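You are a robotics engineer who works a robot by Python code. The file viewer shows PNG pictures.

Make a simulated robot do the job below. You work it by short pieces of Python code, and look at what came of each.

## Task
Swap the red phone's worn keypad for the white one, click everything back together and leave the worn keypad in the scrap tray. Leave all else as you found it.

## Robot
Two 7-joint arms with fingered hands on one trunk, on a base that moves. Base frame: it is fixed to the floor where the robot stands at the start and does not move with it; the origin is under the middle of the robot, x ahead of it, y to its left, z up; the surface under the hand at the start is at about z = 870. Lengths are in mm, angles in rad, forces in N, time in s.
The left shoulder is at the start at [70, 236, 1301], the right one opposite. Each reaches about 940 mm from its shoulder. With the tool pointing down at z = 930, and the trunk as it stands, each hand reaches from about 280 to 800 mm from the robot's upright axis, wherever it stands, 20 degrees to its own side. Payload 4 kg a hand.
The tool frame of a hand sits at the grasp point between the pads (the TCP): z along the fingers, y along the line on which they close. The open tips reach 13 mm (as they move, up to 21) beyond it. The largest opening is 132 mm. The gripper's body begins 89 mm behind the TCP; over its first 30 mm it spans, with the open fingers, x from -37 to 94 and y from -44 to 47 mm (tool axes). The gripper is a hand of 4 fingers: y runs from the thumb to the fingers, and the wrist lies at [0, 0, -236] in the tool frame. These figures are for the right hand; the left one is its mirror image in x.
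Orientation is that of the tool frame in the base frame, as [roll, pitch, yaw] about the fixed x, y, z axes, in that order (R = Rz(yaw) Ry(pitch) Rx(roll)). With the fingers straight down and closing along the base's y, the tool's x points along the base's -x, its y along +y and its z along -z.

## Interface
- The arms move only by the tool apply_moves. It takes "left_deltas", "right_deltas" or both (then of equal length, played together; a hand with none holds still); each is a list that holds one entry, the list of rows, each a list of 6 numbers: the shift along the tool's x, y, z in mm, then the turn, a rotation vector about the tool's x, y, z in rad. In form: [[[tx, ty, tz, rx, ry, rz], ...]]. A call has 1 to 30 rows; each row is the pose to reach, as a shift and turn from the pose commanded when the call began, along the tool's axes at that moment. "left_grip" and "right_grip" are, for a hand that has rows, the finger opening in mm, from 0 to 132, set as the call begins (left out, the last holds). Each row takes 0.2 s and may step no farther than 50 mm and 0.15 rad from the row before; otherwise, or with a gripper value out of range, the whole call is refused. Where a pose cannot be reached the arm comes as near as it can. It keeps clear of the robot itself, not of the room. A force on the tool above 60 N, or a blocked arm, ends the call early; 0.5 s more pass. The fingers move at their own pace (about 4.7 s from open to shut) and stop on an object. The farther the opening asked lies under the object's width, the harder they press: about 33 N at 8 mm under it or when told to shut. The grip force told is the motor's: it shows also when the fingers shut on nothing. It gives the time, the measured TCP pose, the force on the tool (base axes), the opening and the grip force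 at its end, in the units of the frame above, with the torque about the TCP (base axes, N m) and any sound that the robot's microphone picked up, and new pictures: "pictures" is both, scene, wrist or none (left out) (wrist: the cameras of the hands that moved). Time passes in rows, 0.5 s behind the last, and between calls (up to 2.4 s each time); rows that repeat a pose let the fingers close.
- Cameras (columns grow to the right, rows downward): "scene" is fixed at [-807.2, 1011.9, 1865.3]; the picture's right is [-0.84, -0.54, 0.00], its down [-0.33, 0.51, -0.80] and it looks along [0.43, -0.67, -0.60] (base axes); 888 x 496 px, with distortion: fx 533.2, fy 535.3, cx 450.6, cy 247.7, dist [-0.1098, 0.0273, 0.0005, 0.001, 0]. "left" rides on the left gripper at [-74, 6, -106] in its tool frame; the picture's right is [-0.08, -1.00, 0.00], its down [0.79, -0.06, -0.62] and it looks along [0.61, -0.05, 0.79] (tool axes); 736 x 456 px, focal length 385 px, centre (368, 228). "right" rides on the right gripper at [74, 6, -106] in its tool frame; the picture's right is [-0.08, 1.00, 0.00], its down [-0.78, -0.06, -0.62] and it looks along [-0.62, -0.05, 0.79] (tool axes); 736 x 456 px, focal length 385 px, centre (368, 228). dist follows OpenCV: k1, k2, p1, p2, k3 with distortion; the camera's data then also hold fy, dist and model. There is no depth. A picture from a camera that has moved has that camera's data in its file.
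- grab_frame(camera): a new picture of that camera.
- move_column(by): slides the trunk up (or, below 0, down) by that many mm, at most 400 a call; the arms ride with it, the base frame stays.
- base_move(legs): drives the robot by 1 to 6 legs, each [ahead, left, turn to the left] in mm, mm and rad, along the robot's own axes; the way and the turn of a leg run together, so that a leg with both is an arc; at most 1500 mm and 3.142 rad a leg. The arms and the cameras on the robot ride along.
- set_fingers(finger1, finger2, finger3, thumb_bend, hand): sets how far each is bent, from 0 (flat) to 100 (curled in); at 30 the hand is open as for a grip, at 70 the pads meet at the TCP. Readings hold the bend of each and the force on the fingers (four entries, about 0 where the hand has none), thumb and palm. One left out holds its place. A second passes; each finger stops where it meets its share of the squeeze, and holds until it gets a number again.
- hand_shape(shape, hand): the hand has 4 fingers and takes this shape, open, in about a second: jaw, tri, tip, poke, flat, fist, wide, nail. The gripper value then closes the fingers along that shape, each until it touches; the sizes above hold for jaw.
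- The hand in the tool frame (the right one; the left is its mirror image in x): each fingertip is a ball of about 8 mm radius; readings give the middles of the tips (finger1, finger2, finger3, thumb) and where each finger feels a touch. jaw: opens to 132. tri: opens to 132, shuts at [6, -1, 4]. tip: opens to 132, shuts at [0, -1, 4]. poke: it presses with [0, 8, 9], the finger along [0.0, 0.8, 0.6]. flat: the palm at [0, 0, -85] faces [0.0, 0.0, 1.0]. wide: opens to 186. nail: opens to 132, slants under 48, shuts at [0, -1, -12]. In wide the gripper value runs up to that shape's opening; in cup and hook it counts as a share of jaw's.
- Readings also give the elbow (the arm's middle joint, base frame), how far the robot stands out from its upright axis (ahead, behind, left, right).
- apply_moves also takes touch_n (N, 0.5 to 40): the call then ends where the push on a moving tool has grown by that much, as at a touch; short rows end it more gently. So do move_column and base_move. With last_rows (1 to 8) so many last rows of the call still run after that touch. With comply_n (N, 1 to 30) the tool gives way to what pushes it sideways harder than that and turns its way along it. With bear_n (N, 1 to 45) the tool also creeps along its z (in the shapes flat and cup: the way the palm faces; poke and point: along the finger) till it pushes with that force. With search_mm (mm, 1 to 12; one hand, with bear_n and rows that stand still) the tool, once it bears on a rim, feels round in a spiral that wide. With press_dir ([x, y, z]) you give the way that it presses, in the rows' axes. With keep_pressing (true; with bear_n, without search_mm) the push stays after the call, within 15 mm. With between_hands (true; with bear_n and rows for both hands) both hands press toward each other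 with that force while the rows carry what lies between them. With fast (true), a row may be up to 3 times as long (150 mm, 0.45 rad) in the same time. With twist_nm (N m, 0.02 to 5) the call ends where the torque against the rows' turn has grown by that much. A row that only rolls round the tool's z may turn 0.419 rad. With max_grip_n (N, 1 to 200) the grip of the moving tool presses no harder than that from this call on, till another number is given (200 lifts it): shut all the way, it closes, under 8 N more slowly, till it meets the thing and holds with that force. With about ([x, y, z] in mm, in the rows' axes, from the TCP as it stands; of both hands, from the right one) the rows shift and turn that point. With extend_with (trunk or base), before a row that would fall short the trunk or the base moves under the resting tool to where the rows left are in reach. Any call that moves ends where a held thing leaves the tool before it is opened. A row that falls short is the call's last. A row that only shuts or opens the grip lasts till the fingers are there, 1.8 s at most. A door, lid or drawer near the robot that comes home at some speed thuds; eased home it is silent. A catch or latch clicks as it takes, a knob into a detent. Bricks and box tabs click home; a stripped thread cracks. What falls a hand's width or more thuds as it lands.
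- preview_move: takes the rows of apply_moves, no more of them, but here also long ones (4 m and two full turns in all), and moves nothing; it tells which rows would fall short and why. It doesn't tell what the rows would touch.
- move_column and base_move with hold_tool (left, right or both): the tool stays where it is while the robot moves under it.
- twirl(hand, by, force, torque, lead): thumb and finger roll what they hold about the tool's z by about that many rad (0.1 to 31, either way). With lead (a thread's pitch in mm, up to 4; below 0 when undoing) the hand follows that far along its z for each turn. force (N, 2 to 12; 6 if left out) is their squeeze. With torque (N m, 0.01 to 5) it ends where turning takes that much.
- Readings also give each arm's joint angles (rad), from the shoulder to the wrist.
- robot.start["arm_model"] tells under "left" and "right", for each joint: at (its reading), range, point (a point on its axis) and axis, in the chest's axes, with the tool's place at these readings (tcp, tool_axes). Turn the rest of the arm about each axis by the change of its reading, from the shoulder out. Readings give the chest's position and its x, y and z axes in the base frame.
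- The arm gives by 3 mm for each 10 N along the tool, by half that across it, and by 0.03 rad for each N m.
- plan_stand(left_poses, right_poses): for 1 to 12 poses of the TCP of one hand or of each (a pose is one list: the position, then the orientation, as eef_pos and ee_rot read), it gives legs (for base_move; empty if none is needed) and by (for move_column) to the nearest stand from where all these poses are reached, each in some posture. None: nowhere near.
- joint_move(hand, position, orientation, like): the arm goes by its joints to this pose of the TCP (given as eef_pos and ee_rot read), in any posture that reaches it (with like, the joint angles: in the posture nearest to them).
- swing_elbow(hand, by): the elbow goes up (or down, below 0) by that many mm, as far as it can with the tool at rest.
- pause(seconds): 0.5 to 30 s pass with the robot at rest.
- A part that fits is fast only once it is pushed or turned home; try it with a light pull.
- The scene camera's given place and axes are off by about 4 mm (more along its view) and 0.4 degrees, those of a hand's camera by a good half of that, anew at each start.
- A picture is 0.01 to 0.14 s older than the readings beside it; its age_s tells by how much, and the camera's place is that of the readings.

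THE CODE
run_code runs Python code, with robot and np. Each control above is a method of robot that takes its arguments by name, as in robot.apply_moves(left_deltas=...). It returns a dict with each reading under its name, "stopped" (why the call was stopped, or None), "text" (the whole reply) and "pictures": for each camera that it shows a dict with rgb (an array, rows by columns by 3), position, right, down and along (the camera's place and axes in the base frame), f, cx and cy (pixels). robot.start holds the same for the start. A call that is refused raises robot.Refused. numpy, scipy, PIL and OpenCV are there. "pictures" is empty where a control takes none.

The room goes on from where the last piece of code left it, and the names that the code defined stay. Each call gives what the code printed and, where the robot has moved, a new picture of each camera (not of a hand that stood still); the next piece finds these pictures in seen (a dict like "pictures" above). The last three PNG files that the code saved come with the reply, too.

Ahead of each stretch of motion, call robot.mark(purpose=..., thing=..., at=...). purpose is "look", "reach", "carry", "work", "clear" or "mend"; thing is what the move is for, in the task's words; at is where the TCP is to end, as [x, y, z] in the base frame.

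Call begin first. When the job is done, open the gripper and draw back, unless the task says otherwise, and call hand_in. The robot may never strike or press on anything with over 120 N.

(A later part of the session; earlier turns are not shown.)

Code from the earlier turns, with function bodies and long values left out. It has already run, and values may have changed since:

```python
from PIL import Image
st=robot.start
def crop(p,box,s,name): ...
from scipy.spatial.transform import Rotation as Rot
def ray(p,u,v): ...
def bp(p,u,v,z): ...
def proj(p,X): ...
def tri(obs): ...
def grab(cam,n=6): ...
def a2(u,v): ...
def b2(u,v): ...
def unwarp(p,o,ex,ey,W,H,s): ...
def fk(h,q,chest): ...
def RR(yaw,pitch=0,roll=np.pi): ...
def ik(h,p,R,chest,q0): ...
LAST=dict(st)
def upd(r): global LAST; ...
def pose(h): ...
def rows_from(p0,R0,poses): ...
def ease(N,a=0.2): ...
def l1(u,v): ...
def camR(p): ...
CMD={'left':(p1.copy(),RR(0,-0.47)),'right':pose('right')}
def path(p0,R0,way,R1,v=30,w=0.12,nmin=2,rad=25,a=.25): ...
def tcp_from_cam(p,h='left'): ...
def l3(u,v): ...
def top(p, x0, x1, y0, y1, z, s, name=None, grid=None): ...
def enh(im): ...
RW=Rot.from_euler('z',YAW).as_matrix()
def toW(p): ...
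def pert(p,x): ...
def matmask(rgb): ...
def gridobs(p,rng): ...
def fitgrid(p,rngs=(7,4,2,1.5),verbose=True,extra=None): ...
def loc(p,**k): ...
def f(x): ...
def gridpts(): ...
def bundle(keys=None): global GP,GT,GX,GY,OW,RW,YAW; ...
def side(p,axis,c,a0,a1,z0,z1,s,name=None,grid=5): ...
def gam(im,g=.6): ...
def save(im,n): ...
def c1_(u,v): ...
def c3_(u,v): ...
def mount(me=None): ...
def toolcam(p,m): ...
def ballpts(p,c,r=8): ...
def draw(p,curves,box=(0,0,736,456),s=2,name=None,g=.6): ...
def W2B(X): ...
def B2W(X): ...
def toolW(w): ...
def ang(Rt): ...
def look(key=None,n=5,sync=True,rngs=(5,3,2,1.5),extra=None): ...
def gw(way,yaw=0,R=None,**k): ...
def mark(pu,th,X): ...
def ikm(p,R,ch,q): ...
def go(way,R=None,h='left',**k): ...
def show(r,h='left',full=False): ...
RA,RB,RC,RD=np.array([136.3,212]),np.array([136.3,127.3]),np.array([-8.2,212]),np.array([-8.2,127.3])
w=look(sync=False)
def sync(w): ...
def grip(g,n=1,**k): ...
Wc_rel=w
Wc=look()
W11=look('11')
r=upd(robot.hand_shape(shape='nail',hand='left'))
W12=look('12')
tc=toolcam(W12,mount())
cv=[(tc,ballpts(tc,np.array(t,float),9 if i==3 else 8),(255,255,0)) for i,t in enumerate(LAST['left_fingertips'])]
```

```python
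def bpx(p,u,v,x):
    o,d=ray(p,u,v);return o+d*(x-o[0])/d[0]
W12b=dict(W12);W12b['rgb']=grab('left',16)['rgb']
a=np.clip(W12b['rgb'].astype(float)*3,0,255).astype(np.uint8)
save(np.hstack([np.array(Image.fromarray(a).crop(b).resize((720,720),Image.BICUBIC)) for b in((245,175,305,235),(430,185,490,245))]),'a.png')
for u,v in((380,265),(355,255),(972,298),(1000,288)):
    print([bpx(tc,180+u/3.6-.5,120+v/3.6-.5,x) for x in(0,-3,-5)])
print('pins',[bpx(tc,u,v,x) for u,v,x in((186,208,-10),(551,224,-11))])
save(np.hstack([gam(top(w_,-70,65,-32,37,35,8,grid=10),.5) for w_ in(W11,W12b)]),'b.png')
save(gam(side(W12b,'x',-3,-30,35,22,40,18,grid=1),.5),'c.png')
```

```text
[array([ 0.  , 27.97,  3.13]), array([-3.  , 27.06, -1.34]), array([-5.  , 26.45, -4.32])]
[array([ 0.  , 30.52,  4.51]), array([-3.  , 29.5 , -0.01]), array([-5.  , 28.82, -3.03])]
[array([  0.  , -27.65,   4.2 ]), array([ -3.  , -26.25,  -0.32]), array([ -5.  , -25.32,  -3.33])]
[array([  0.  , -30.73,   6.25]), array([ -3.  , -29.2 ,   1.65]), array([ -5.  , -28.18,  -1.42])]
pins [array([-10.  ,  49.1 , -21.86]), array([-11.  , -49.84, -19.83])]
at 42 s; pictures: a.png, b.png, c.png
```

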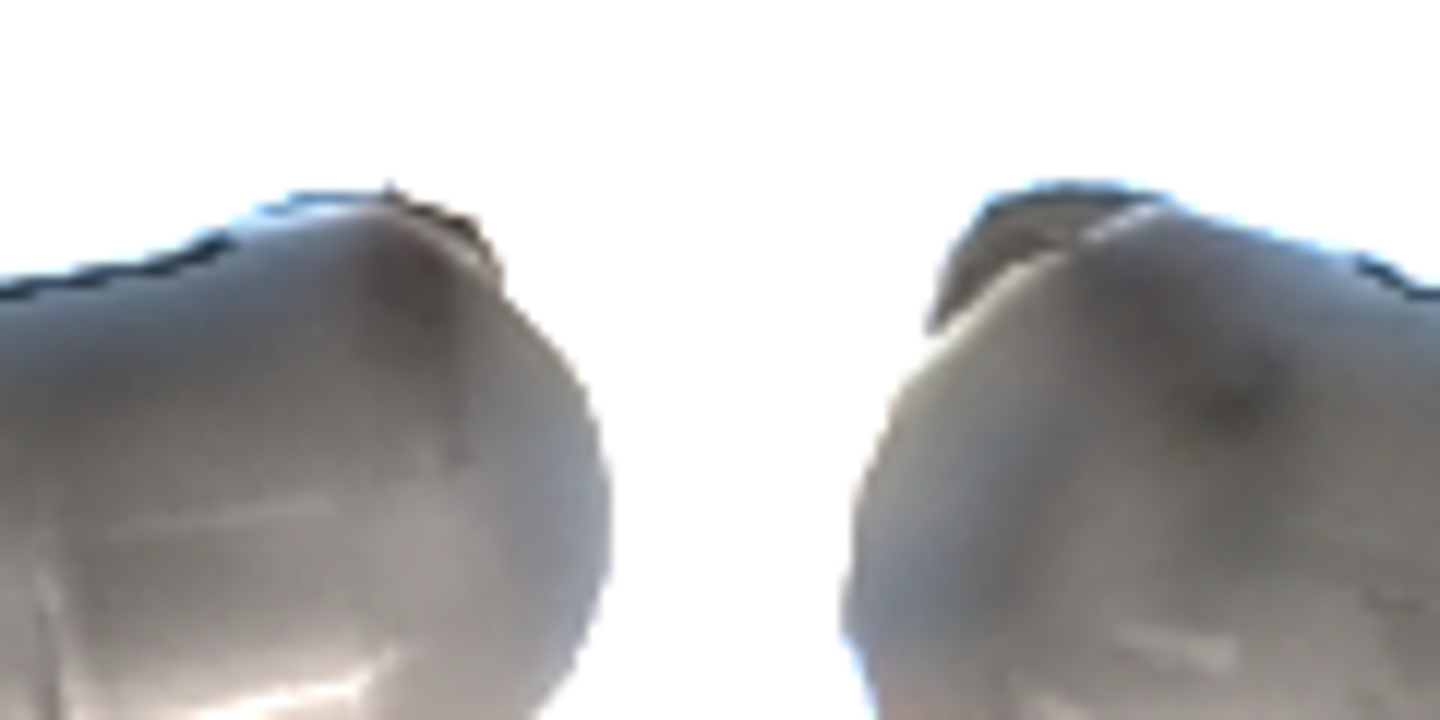

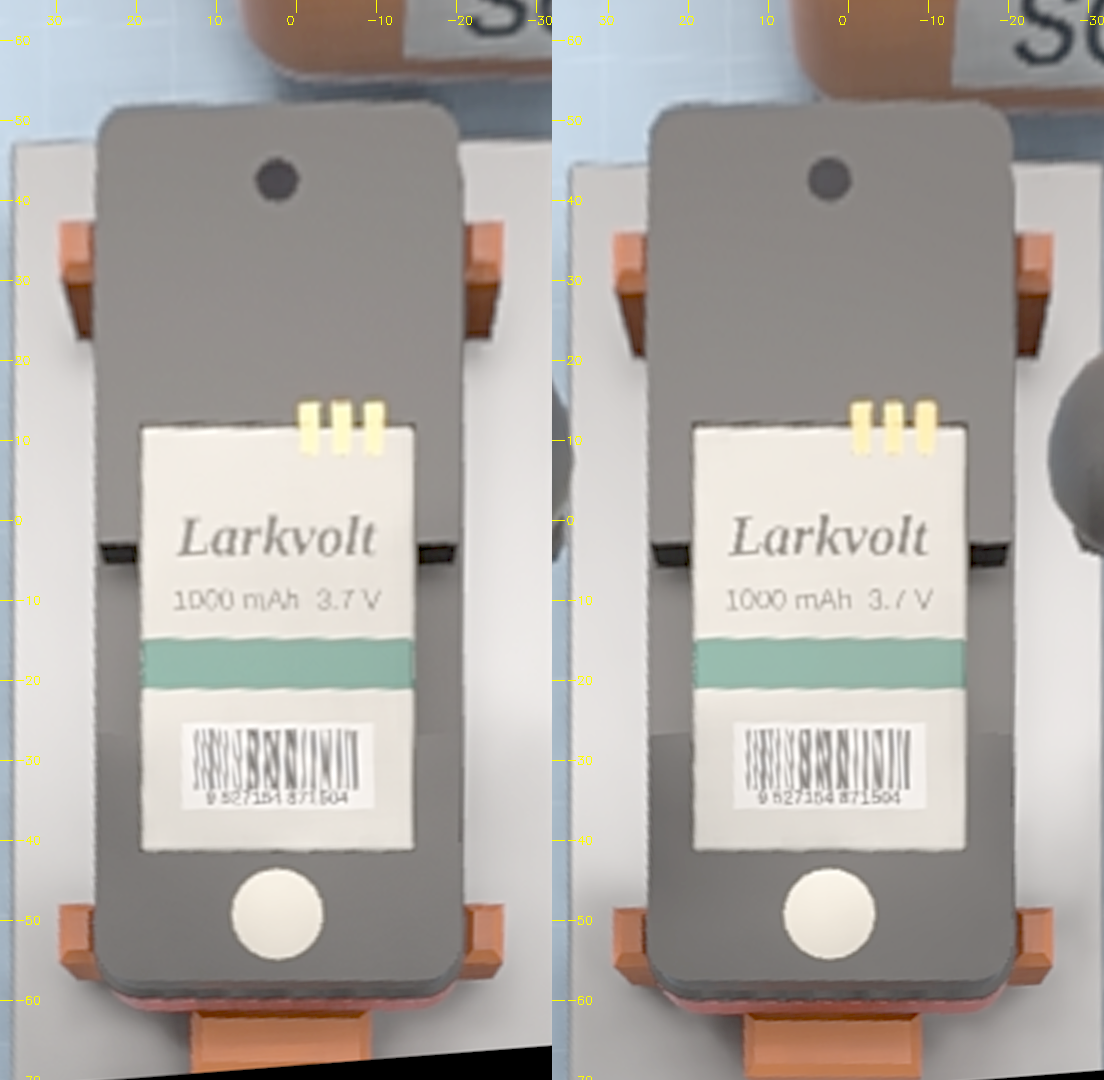

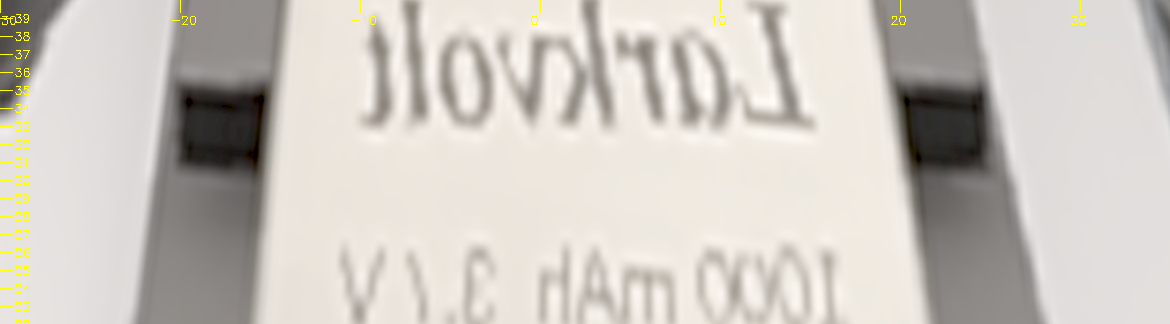

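```python
mark('reach',"red phone's battery",[-14.8,2.4,33])
gw([[-14.8,2.4,48],[-14.8,2.4,41]],grip=34,v=6,hold=1)
w=look()
gw([[-14.8,2.4,39],[-14.8,2.4,30]],v=1.5,touch_n=1.5)
W13=look('13',sync=False)
def tipsview(w,name='a.png',box=(220,120,540,320),s=4.4):
    tc=toolcam(w,mount())
    cv=[(tc,ballpts(tc,np.array(t,float),9 if i==3 else 8),(255,255,0)) for i,t in enumerate(w['tips'])]
    draw(w,cv,box,s,name,g=.45)
tipsview(W13)
```

```text
clock=43.0; stopped=None; wrist_force=[-0.5, -0.1, 1.1]; torque=[0.02, 0.01, 0.0]; grip_width=33.4; grasp_force=0.1; finger forces=[0.0, 0.0, 0.1, 0.0, 0.0, 0.1]; fingertips=[[-23.0, 101.0, -12.3], [0.4, 24.9, -11.0], [22.9, 99.5, -8.8], [-0.5, -27.0, -11.9]] eefW [-15.05   3.09  40.68]
   cmd [640.29 180.12 919.42]
fit n 598 med 0.066 inl 0.99
vision TCP W [-15.63   1.92  40.75] ang mrad [-2.2 -0.  -0.7] | cam reading [-15.72   2.56  41.07] | eef [-15.05   3.09  40.68] [-1.6  1.  -0.4] | cmd [-14.8   2.4  41. ] [0. 0. 0.]
clock=45.3; stopped=None; wrist_force=[0.1, -1.0, -1.0]; torque=[-0.03, 0.01, 0.01]; grip_width=34.1; grasp_force=0.0; finger forces=[0.0, 0.0, 0.1, 0.0, 0.0, 0.0]; fingertips=[[-22.4, 100.0, -10.1], [0.4, 24.9, -11.0], [22.9, 99.5, -8.8], [-0.5, -27.0, -11.9]] eefW [-13.01   1.9   29.98]
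   cmd [640.29 180.12 908.42]
fit n 547 med 0.068 inl 1.0
vision TCP W [-14.22   1.83  29.95] ang mrad [-2.2  0.3  0.2] | cam reading [-13.18   1.71  29.91] | eef [-13.01   1.9   29.98] [-1.6  1.   1.6] | cmd [-14.8   2.4  30. ] [-0.  0.  0.]
at 45 s; pictures: scene, left, a.png
```

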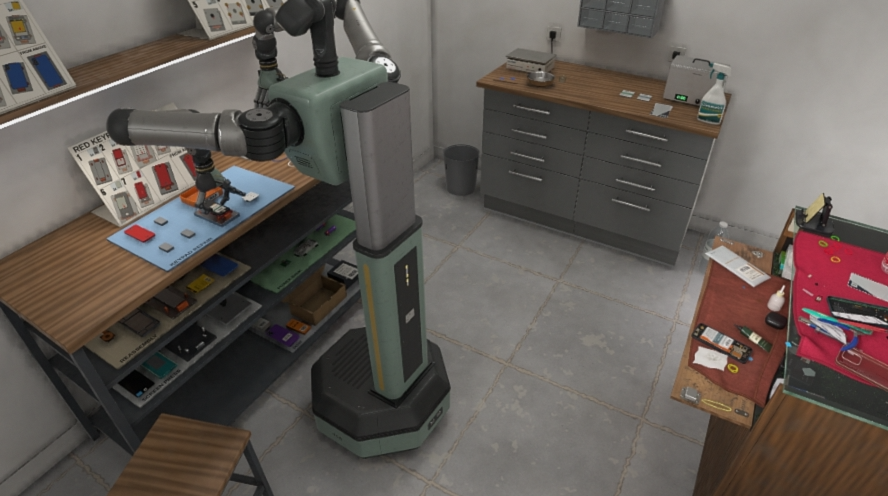

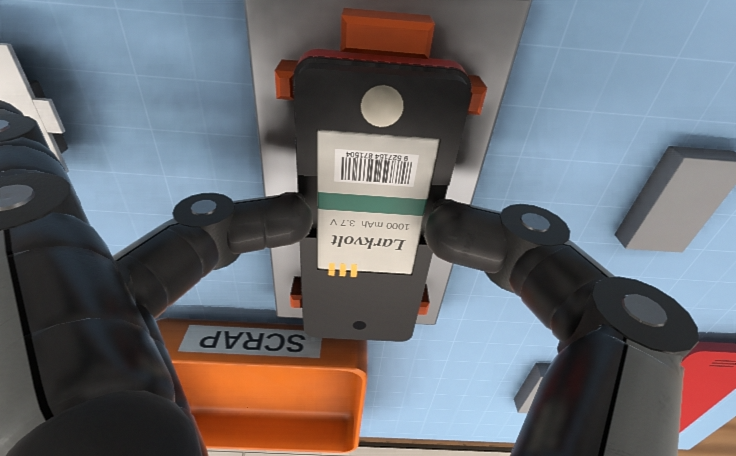

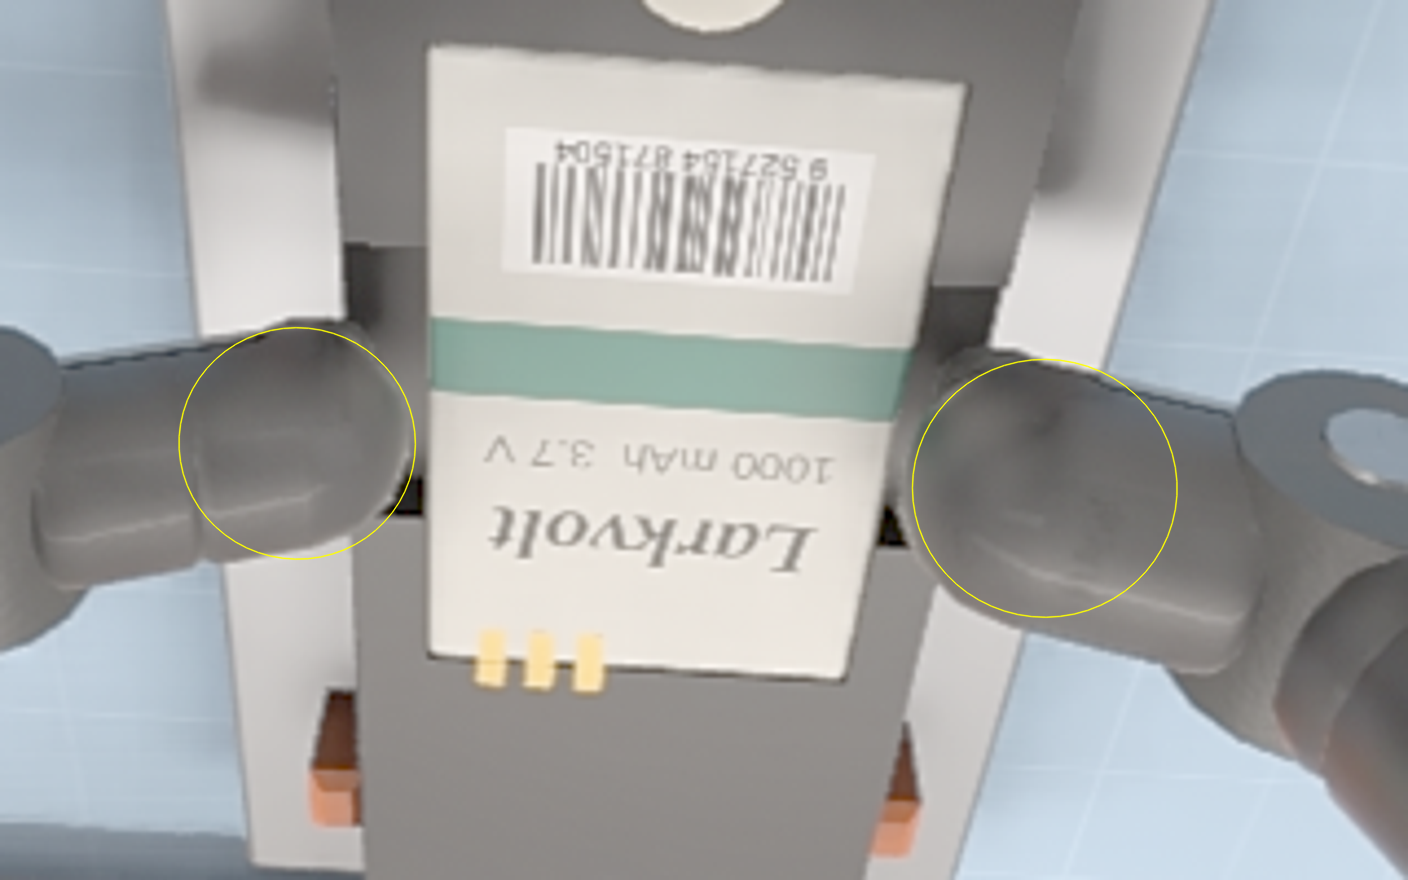

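```python
sync(W13)
gw([-14.5,2.3,25.5],v=1,touch_n=1.5)
W14=look('14',sync=False);tipsview(W14)
```

```text
clock=46.8; stopped=stopped in row 5 (left hand): the force on the tool changed by as much as was asked; the commanded pose now lies on the row's line, as far along as the tool got; wrist_force=[0.5, 0.5, 0.4]; torque=[0.0, 0.01, 0.01]; grip_width=34.3; grasp_force=0.1; finger forces=[0.1, 0.0, 0.0, 0.1, 0.1, 0.0]; fingertips=[[-22.4, 100.0, -10.1], [0.4, 24.9, -11.0], [22.9, 99.5, -8.8], [-0.5, -27.0, -11.9]] eefW [-14.52   3.77  27.58]
   EXTRA {'stopped in row 5 (left hand)': "the force on the tool changed by as much as was asked; the commanded pose now lies on the row's line, as far along as the tool got"}
   cmd [640.5 181.5 906. ]
fit n 534 med 0.065 inl 1.0
vision TCP W [-14.67   2.11  27.51] ang mrad [-2.1  0.5 -0.5] | cam reading [-14.01   2.91  26.46] | eef [-14.52   3.77  27.58] [-1.6  1.  -0.4] | cmd [-14.52   3.77  27.58] [-1.6  1.  -0.4]
at 47 s; pictures: scene, a.png
```

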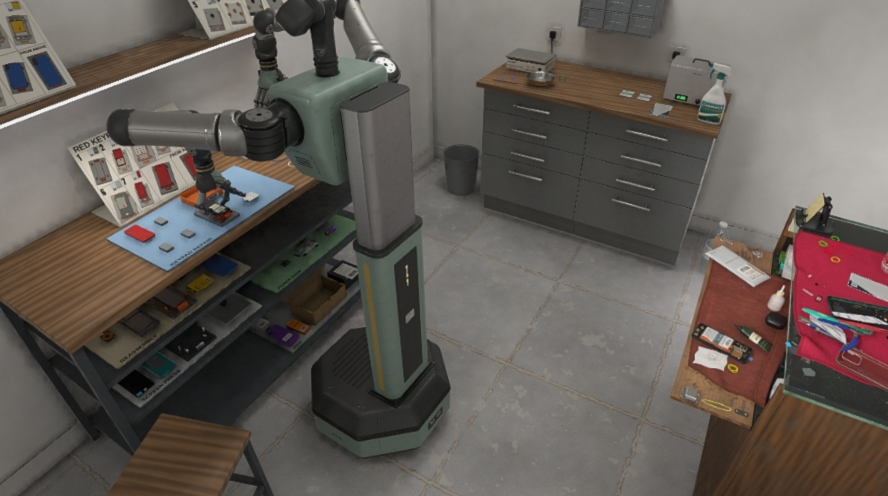

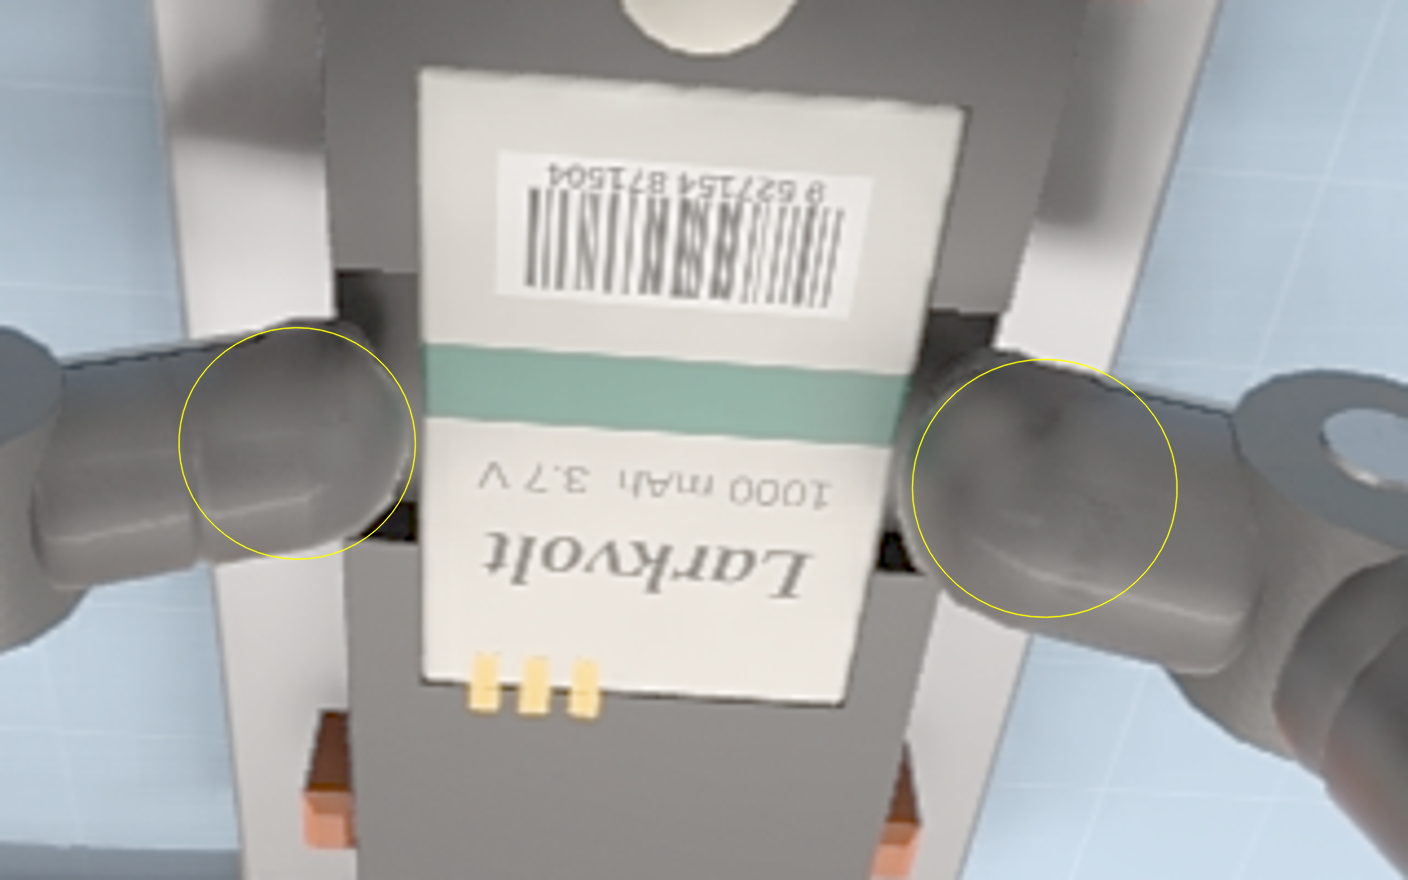

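```python
sync(W14)
r=grip(15,n=6,max_grip_n=10,bear_n=2)
W15=look('15',sync=False);tipsview(W15)
```

```text
clock=49.2; stopped=None; wrist_force=[1.0, -0.9, 3.4]; mean force=[0.67, -0.68, 2.43]; torque=[-0.01, 0.03, -0.01]; grip_width=28.9; grasp_force=4.7; finger forces=[0.1, 4.7, 0.0, 0.0, 3.6, 0.0]; fingertips=[[-22.8, 90.9, -3.3], [-0.1, 20.0, -10.4], [23.1, 92.0, -4.2], [0.4, -25.3, -12.7]]; touch=[None, [0.1, 16.4, -7.5], None, [-0.7, -18.4, -7.8]] eefW [-14.54   3.47  27.68]
fit n 532 med 0.065 inl 1.0
vision TCP W [-14.68   1.84  27.55] ang mrad [-2.2  0.3 -0.3] | cam reading [-14.1    2.6   26.48] | eef [-14.54   3.47  27.68] [-1.6  1.  -0.4] | cmd [-14.67   2.11  27.51] [-2.1  0.5 -0.5]
at 49 s; pictures: scene, left, a.png
```

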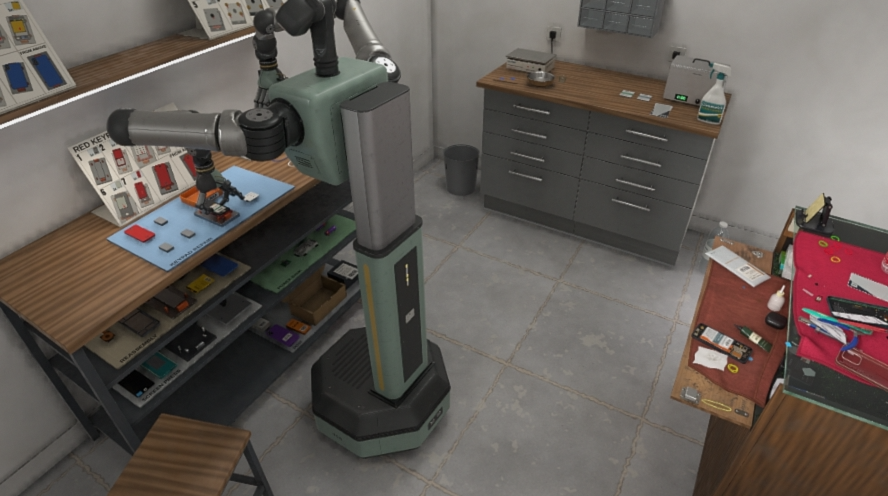

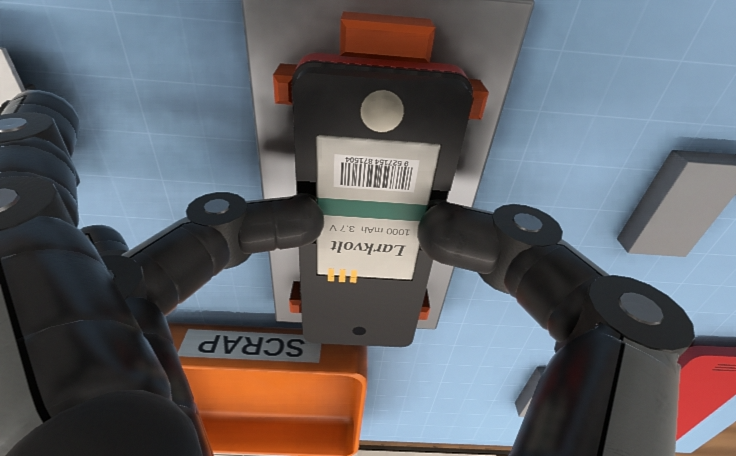

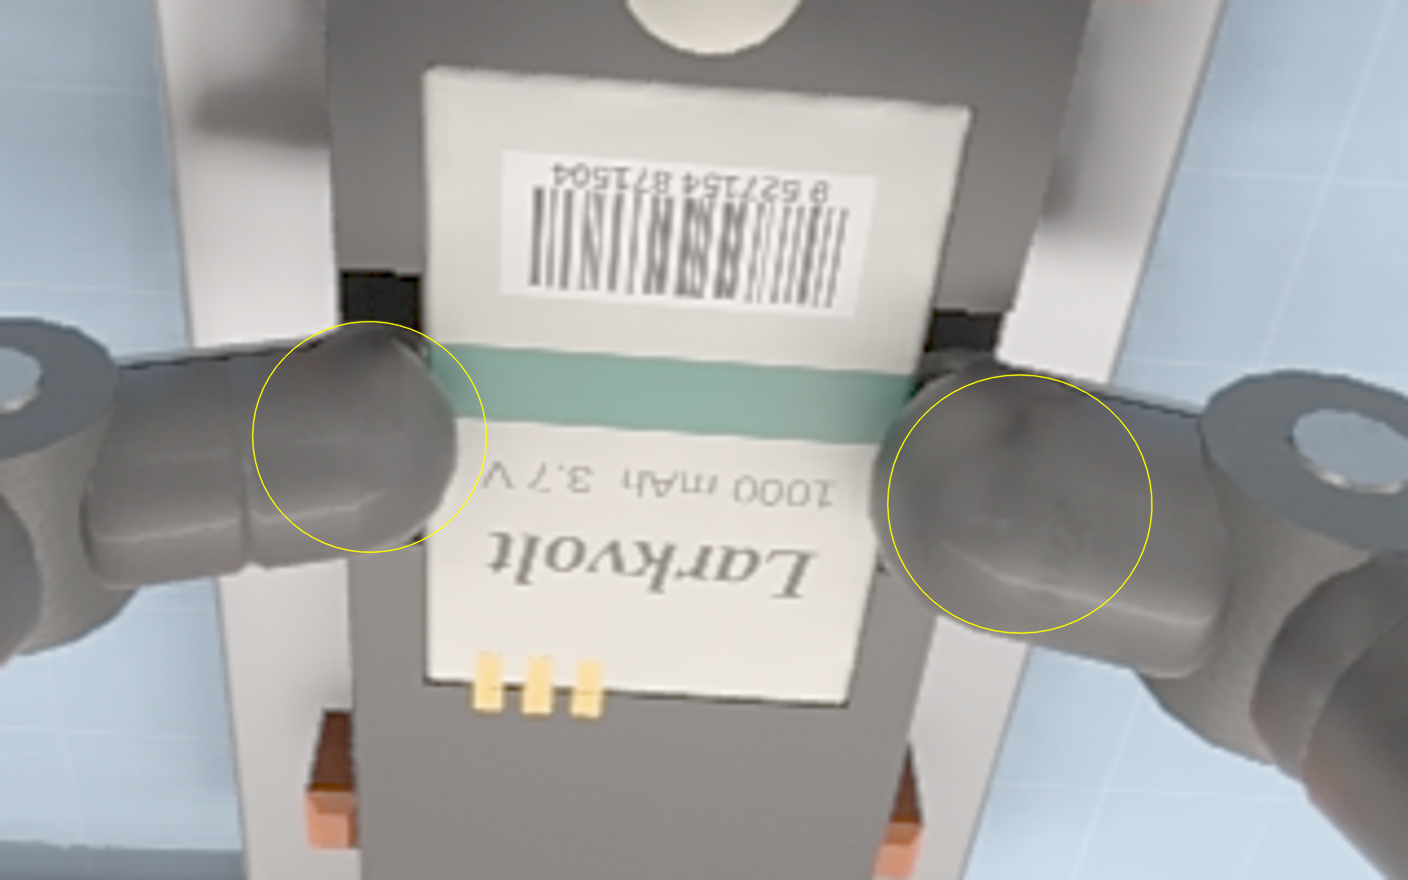

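```python
sync(W15)
mark('work',"red phone's battery",[-14.7,2,35])
gw([-14.7,2.0,35],R=toolW(W15)[1],v=1.2,hold=2)
W16=look(sync=False);tipsview(W16)
```

```text
clock=51.3; stopped=None; wrist_force=[-1.2, -0.1, 0.1]; mean force=[0.28, 0.01, 0.04]; torque=[0.0, 0.01, -0.02]; grip_width=25.9; grasp_force=10.4; finger forces=[0.0, 9.1, 0.0, 0.1, 8.9, 0.1]; fingertips=[[-22.4, 79.3, 3.0], [-0.1, 20.0, -10.4], [23.7, 79.1, 3.5], [-0.3, -23.3, -12.3]]; touch=[None, [0.7, 17.0, -3.0], None, [-0.4, -17.5, -3.1]] eefW [-14.75   3.08  34.98]
   EXTRA {'heard': 'pop'}
   cmd [640.4  179.73 913.42]
fit n 535 med 0.065 inl 0.99
vision TCP W [-14.18   2.2   34.55] ang mrad [-2.3  0.2 -0.1] | cam reading [-12.87   0.88  33.57] | eef [-14.75   3.08  34.98] [-1.6  1.  -0.4] | cmd [-14.7   2.   35. ] [-2.2  0.3 -0.3]
at 51 s; pictures: scene, left, a.png
```

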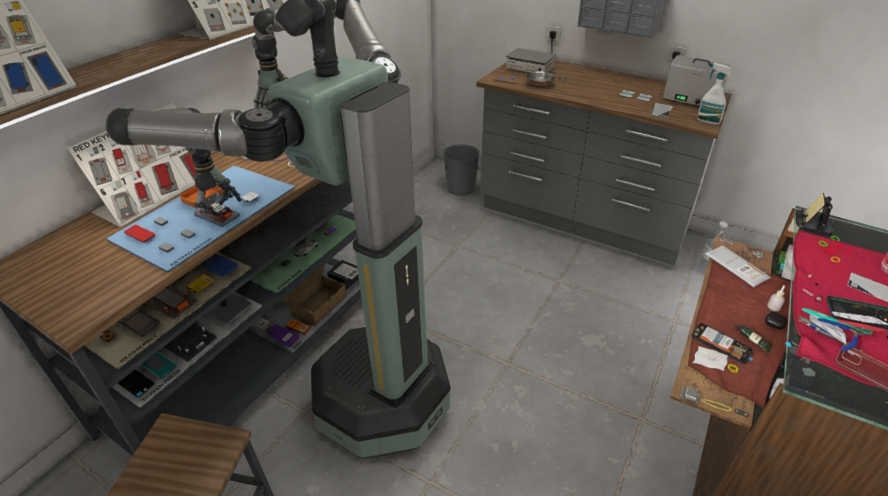

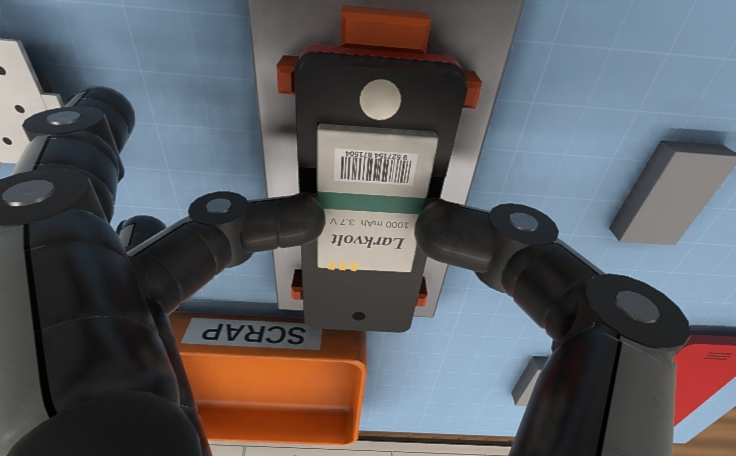

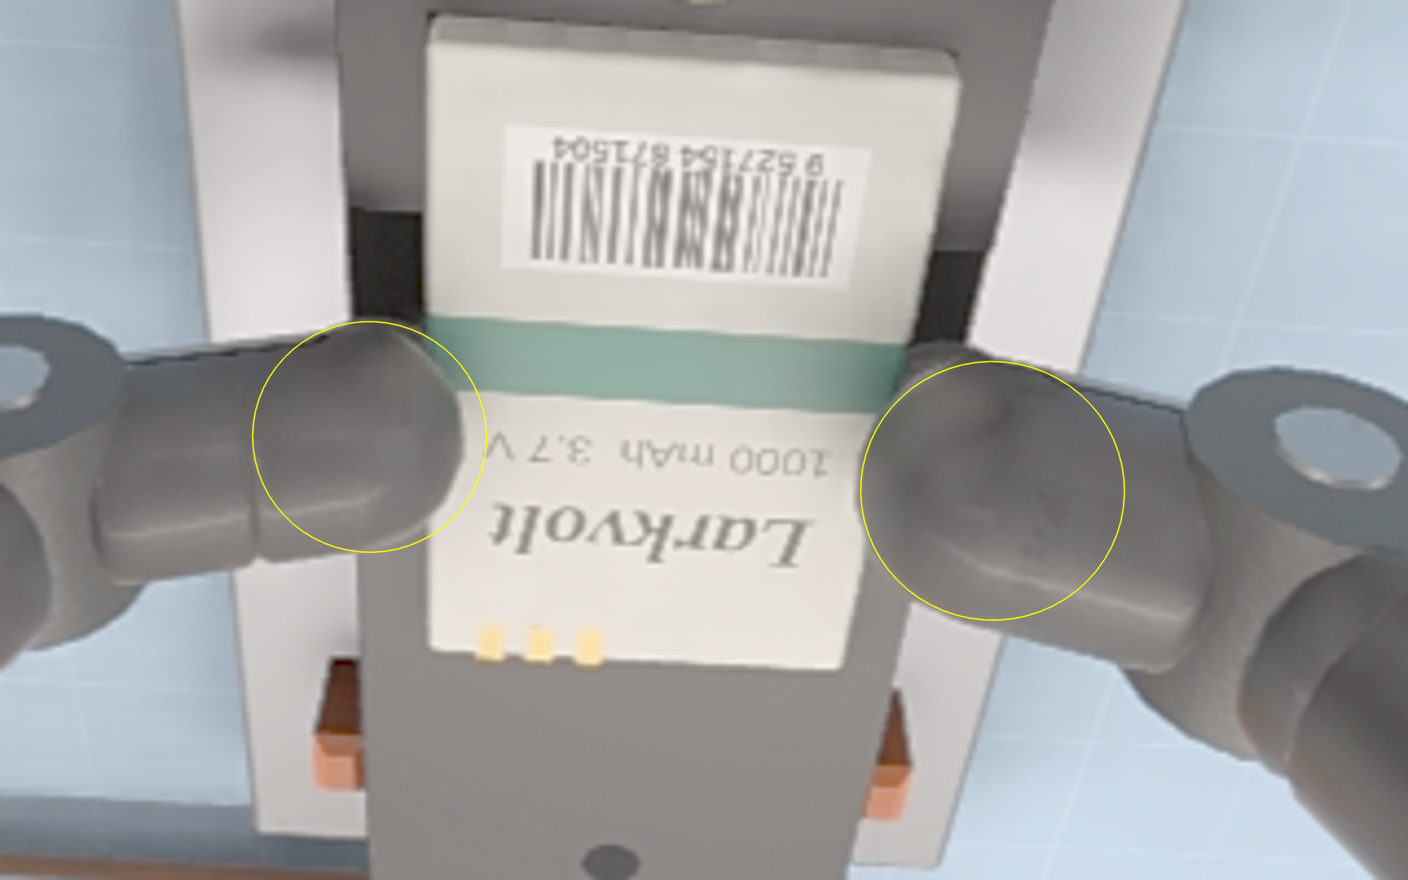

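```python
print(LAST['left_bend'])
sync(W16)
mark('carry',"red phone's battery",[*RC,9])
gw([-14.2,2.2,52],v=10,quiet=True)
gw([[-13,30,62],[*RC,50],[*RC,17]],yaw=-np.pi/2,v=25,w=.13,hold=1,max_grip_n=6)
W17=look('17');print(LAST['left_bend'])
gw([*RC,7],yaw=-np.pi/2,v=2,touch_n=1.5)
W18=look('18');tipsview(W18)
```

```text
[26.0, 67.0, 25.0, 50.0]
clock=56.1; stopped=None; wrist_force=[-0.1, 0.5, 0.5]; torque=[0.02, 0.02, 0.0]; grip_width=26.0; grasp_force=6.1; finger forces=[0.0, 5.8, 0.0, 0.0, 5.6, 0.0]; fingertips=[[-22.8, 78.1, 2.5], [-0.1, 20.0, -10.4], [22.7, 77.9, 3.8], [-0.3, -23.3, -12.3]]; touch=[None, [-0.2, 15.8, -3.1], None, [0.3, -17.9, -2.4]] eefW [ -8.06 214.19  17.58]
   cmd [637.36 389.8  895.42]
fit n 611 med 0.066 inl 0.95
vision TCP W [ -9.22 212.88  17.65] ang mrad [   -4.3     1.8 -1568.4] | cam reading [ -9.18 212.87  17.  ] | eef [ -8.06 214.19  17.58] [   -4.6     3.  -1567.4] | cmd [ -8.2 212.   17. ] [    0.      0.  -1570.8]
[26.0, 67.0, 26.0, 50.0]
clock=57.9; stopped=stopped in row 6 (left hand): the force on the tool changed by as much as was asked; the commanded pose now lies on the row's line, as far along as the tool got; wrist_force=[0.3, -0.2, -0.2]; torque=[0.03, 0.06, 0.01]; grip_width=26.0; grasp_force=6.1; finger forces=[0.1, 5.9, 0.6, 0.0, 5.7, 0.0]; fingertips=[[-22.8, 78.1, 2.5], [-0.1, 20.0, -10.4], [23.0, 79.4, 3.8], [-0.3, -23.3, -12.3]]; touch=[None, [-0.7, 15.3, -2.3], [22.8, 78.6, 10.8], [0.3, -17.7, -2.8]] eefW [ -7.72 212.87   9.48]
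   EXTRA {'stopped in row 6 (left hand)': "the force on the tool changed by as much as was asked; the commanded pose now lies on the row's line, as far along as the tool got"}
   cmd [637.8 390.7 887.9]
fit n 590 med 0.055 inl 0.94
vision TCP W [ -8.32 211.27  10.57] ang mrad [   -2.5     2.5 -1573.6] | cam reading [ -8.43 211.71   9.36] | eef [ -7.72 212.87   9.48] [   -1.6     4.  -1573.4] | cmd [ -7.72 212.87   9.48] [   -1.6     4.  -1573.4]
at 58 s; pictures: scene, left, a.png
```

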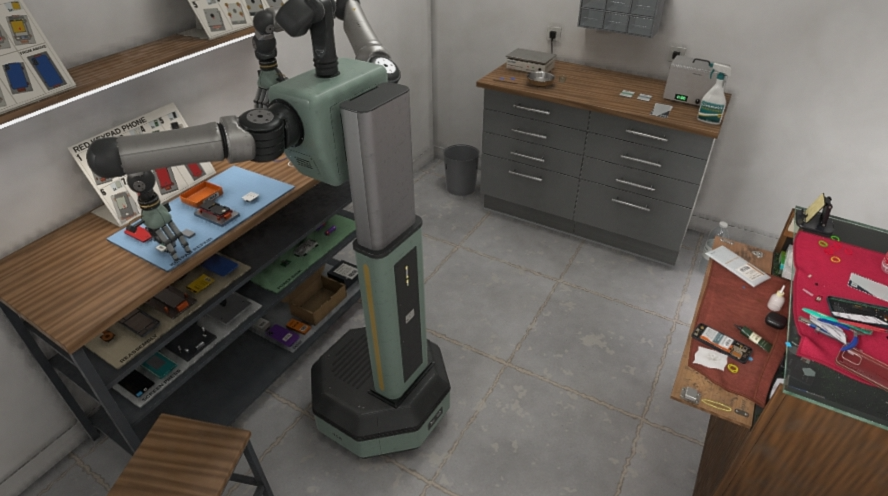

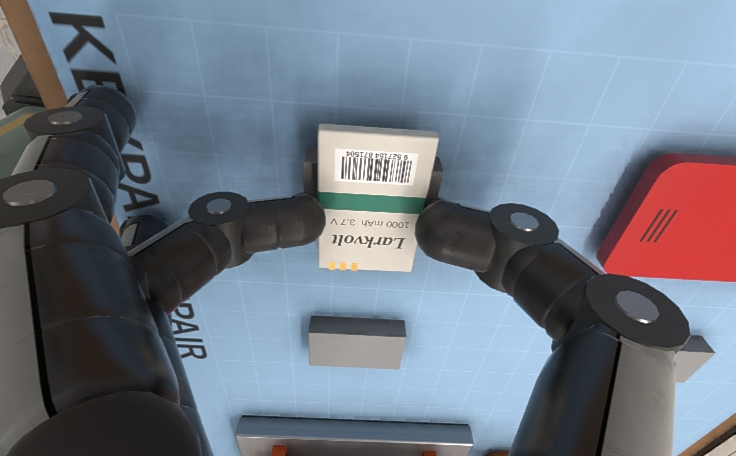

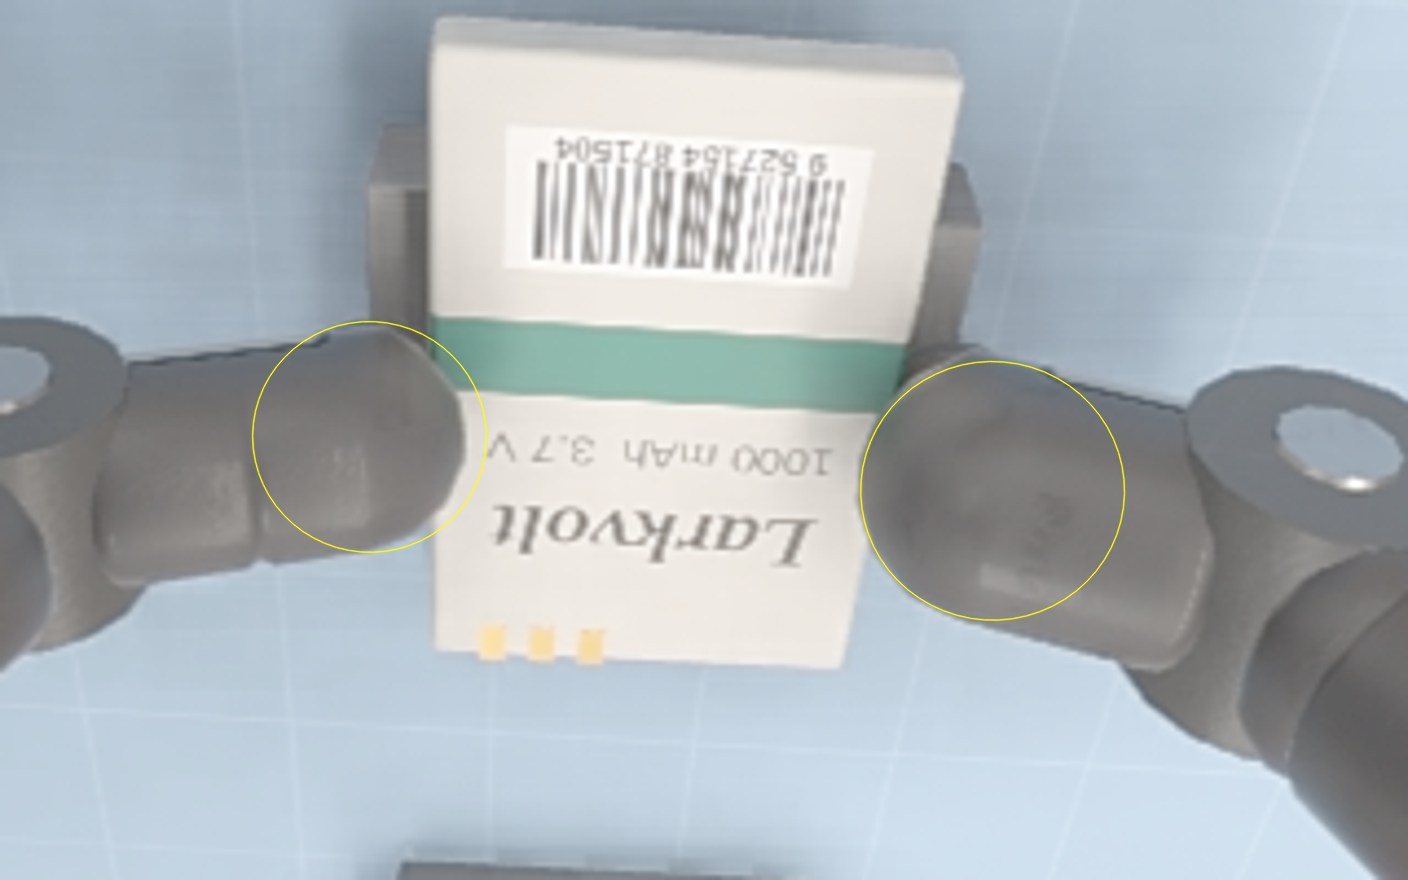

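```python
gw([*RC,8.7],yaw=-np.pi/2,v=1,grip=21,nmin=3)
W19=look(sync=False)
mark('clear',"red phone's battery",[*RC,9])
grip(36)
W20=look('20');tipsview(W20)
save(np.hstack([top(w_,-40,25,175,250,14.4,8,grid=10) for w_ in(W19,W20)]),'b.png')
```

```text
clock=58.6; stopped=None; wrist_force=[-0.6, -1.1, 4.1]; torque=[-0.05, 0.1, 0.07]; grip_width=26.1; grasp_force=5.8; finger forces=[0.4, 6.4, 1.2, 0.1, 6.5, 0.0]; fingertips=[[-22.8, 78.1, 2.5], [-0.1, 20.0, -10.4], [23.0, 79.4, 3.8], [-0.3, -23.3, -12.3]]; touch=[[-22.6, 78.0, 11.2], [0.1, 16.9, -2.4], [23.2, 79.0, 10.1], [0.8, -16.9, -3.0]] eefW [ -7.22 212.95  10.58]
   cmd [637.36 389.8  887.12]
fit n 609 med 0.058 inl 0.94
vision TCP W [ -7.66 211.62  10.16] ang mrad [   -2.9     2.  -1573.8] | cam reading [ -7.01 211.56   8.95] | eef [ -7.22 212.95  10.58] [   -1.6     2.  -1573.4] | cmd [ -8.2 212.    8.7] [    0.      0.  -1570.8]
clock=61.0; stopped=None; wrist_force=[-0.1, -0.5, 1.3]; mean force=[-0.1, -0.45, 0.9]; torque=[-0.03, 0.04, 0.02]; grip_width=35.3; grasp_force=0.1; finger forces=[0.2, 0.0, 0.5, 0.0, 0.0, 0.0]; fingertips=[[-22.8, 78.1, 2.5], [0.3, 25.8, -10.2], [23.6, 80.7, 2.7], [-0.4, -28.0, -11.8]]; touch=[None, None, [22.9, 79.2, 11.0], None] eefW [ -7.11 213.25  10.78]
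fit n 613 med 0.063 inl 0.93
vision TCP W [ -7.63 211.99  10.2 ] ang mrad [   -3.5     2.8 -1573.6] | cam reading [ -6.99 211.89   9.15] | eef [ -7.11 213.25  10.78] [   -2.6     4.  -1573.4] | cmd [ -8.2 212.    8.7] [    0.      0.  -1570.8]
at 61 s; pictures: scene, left, a.png, b.png
```

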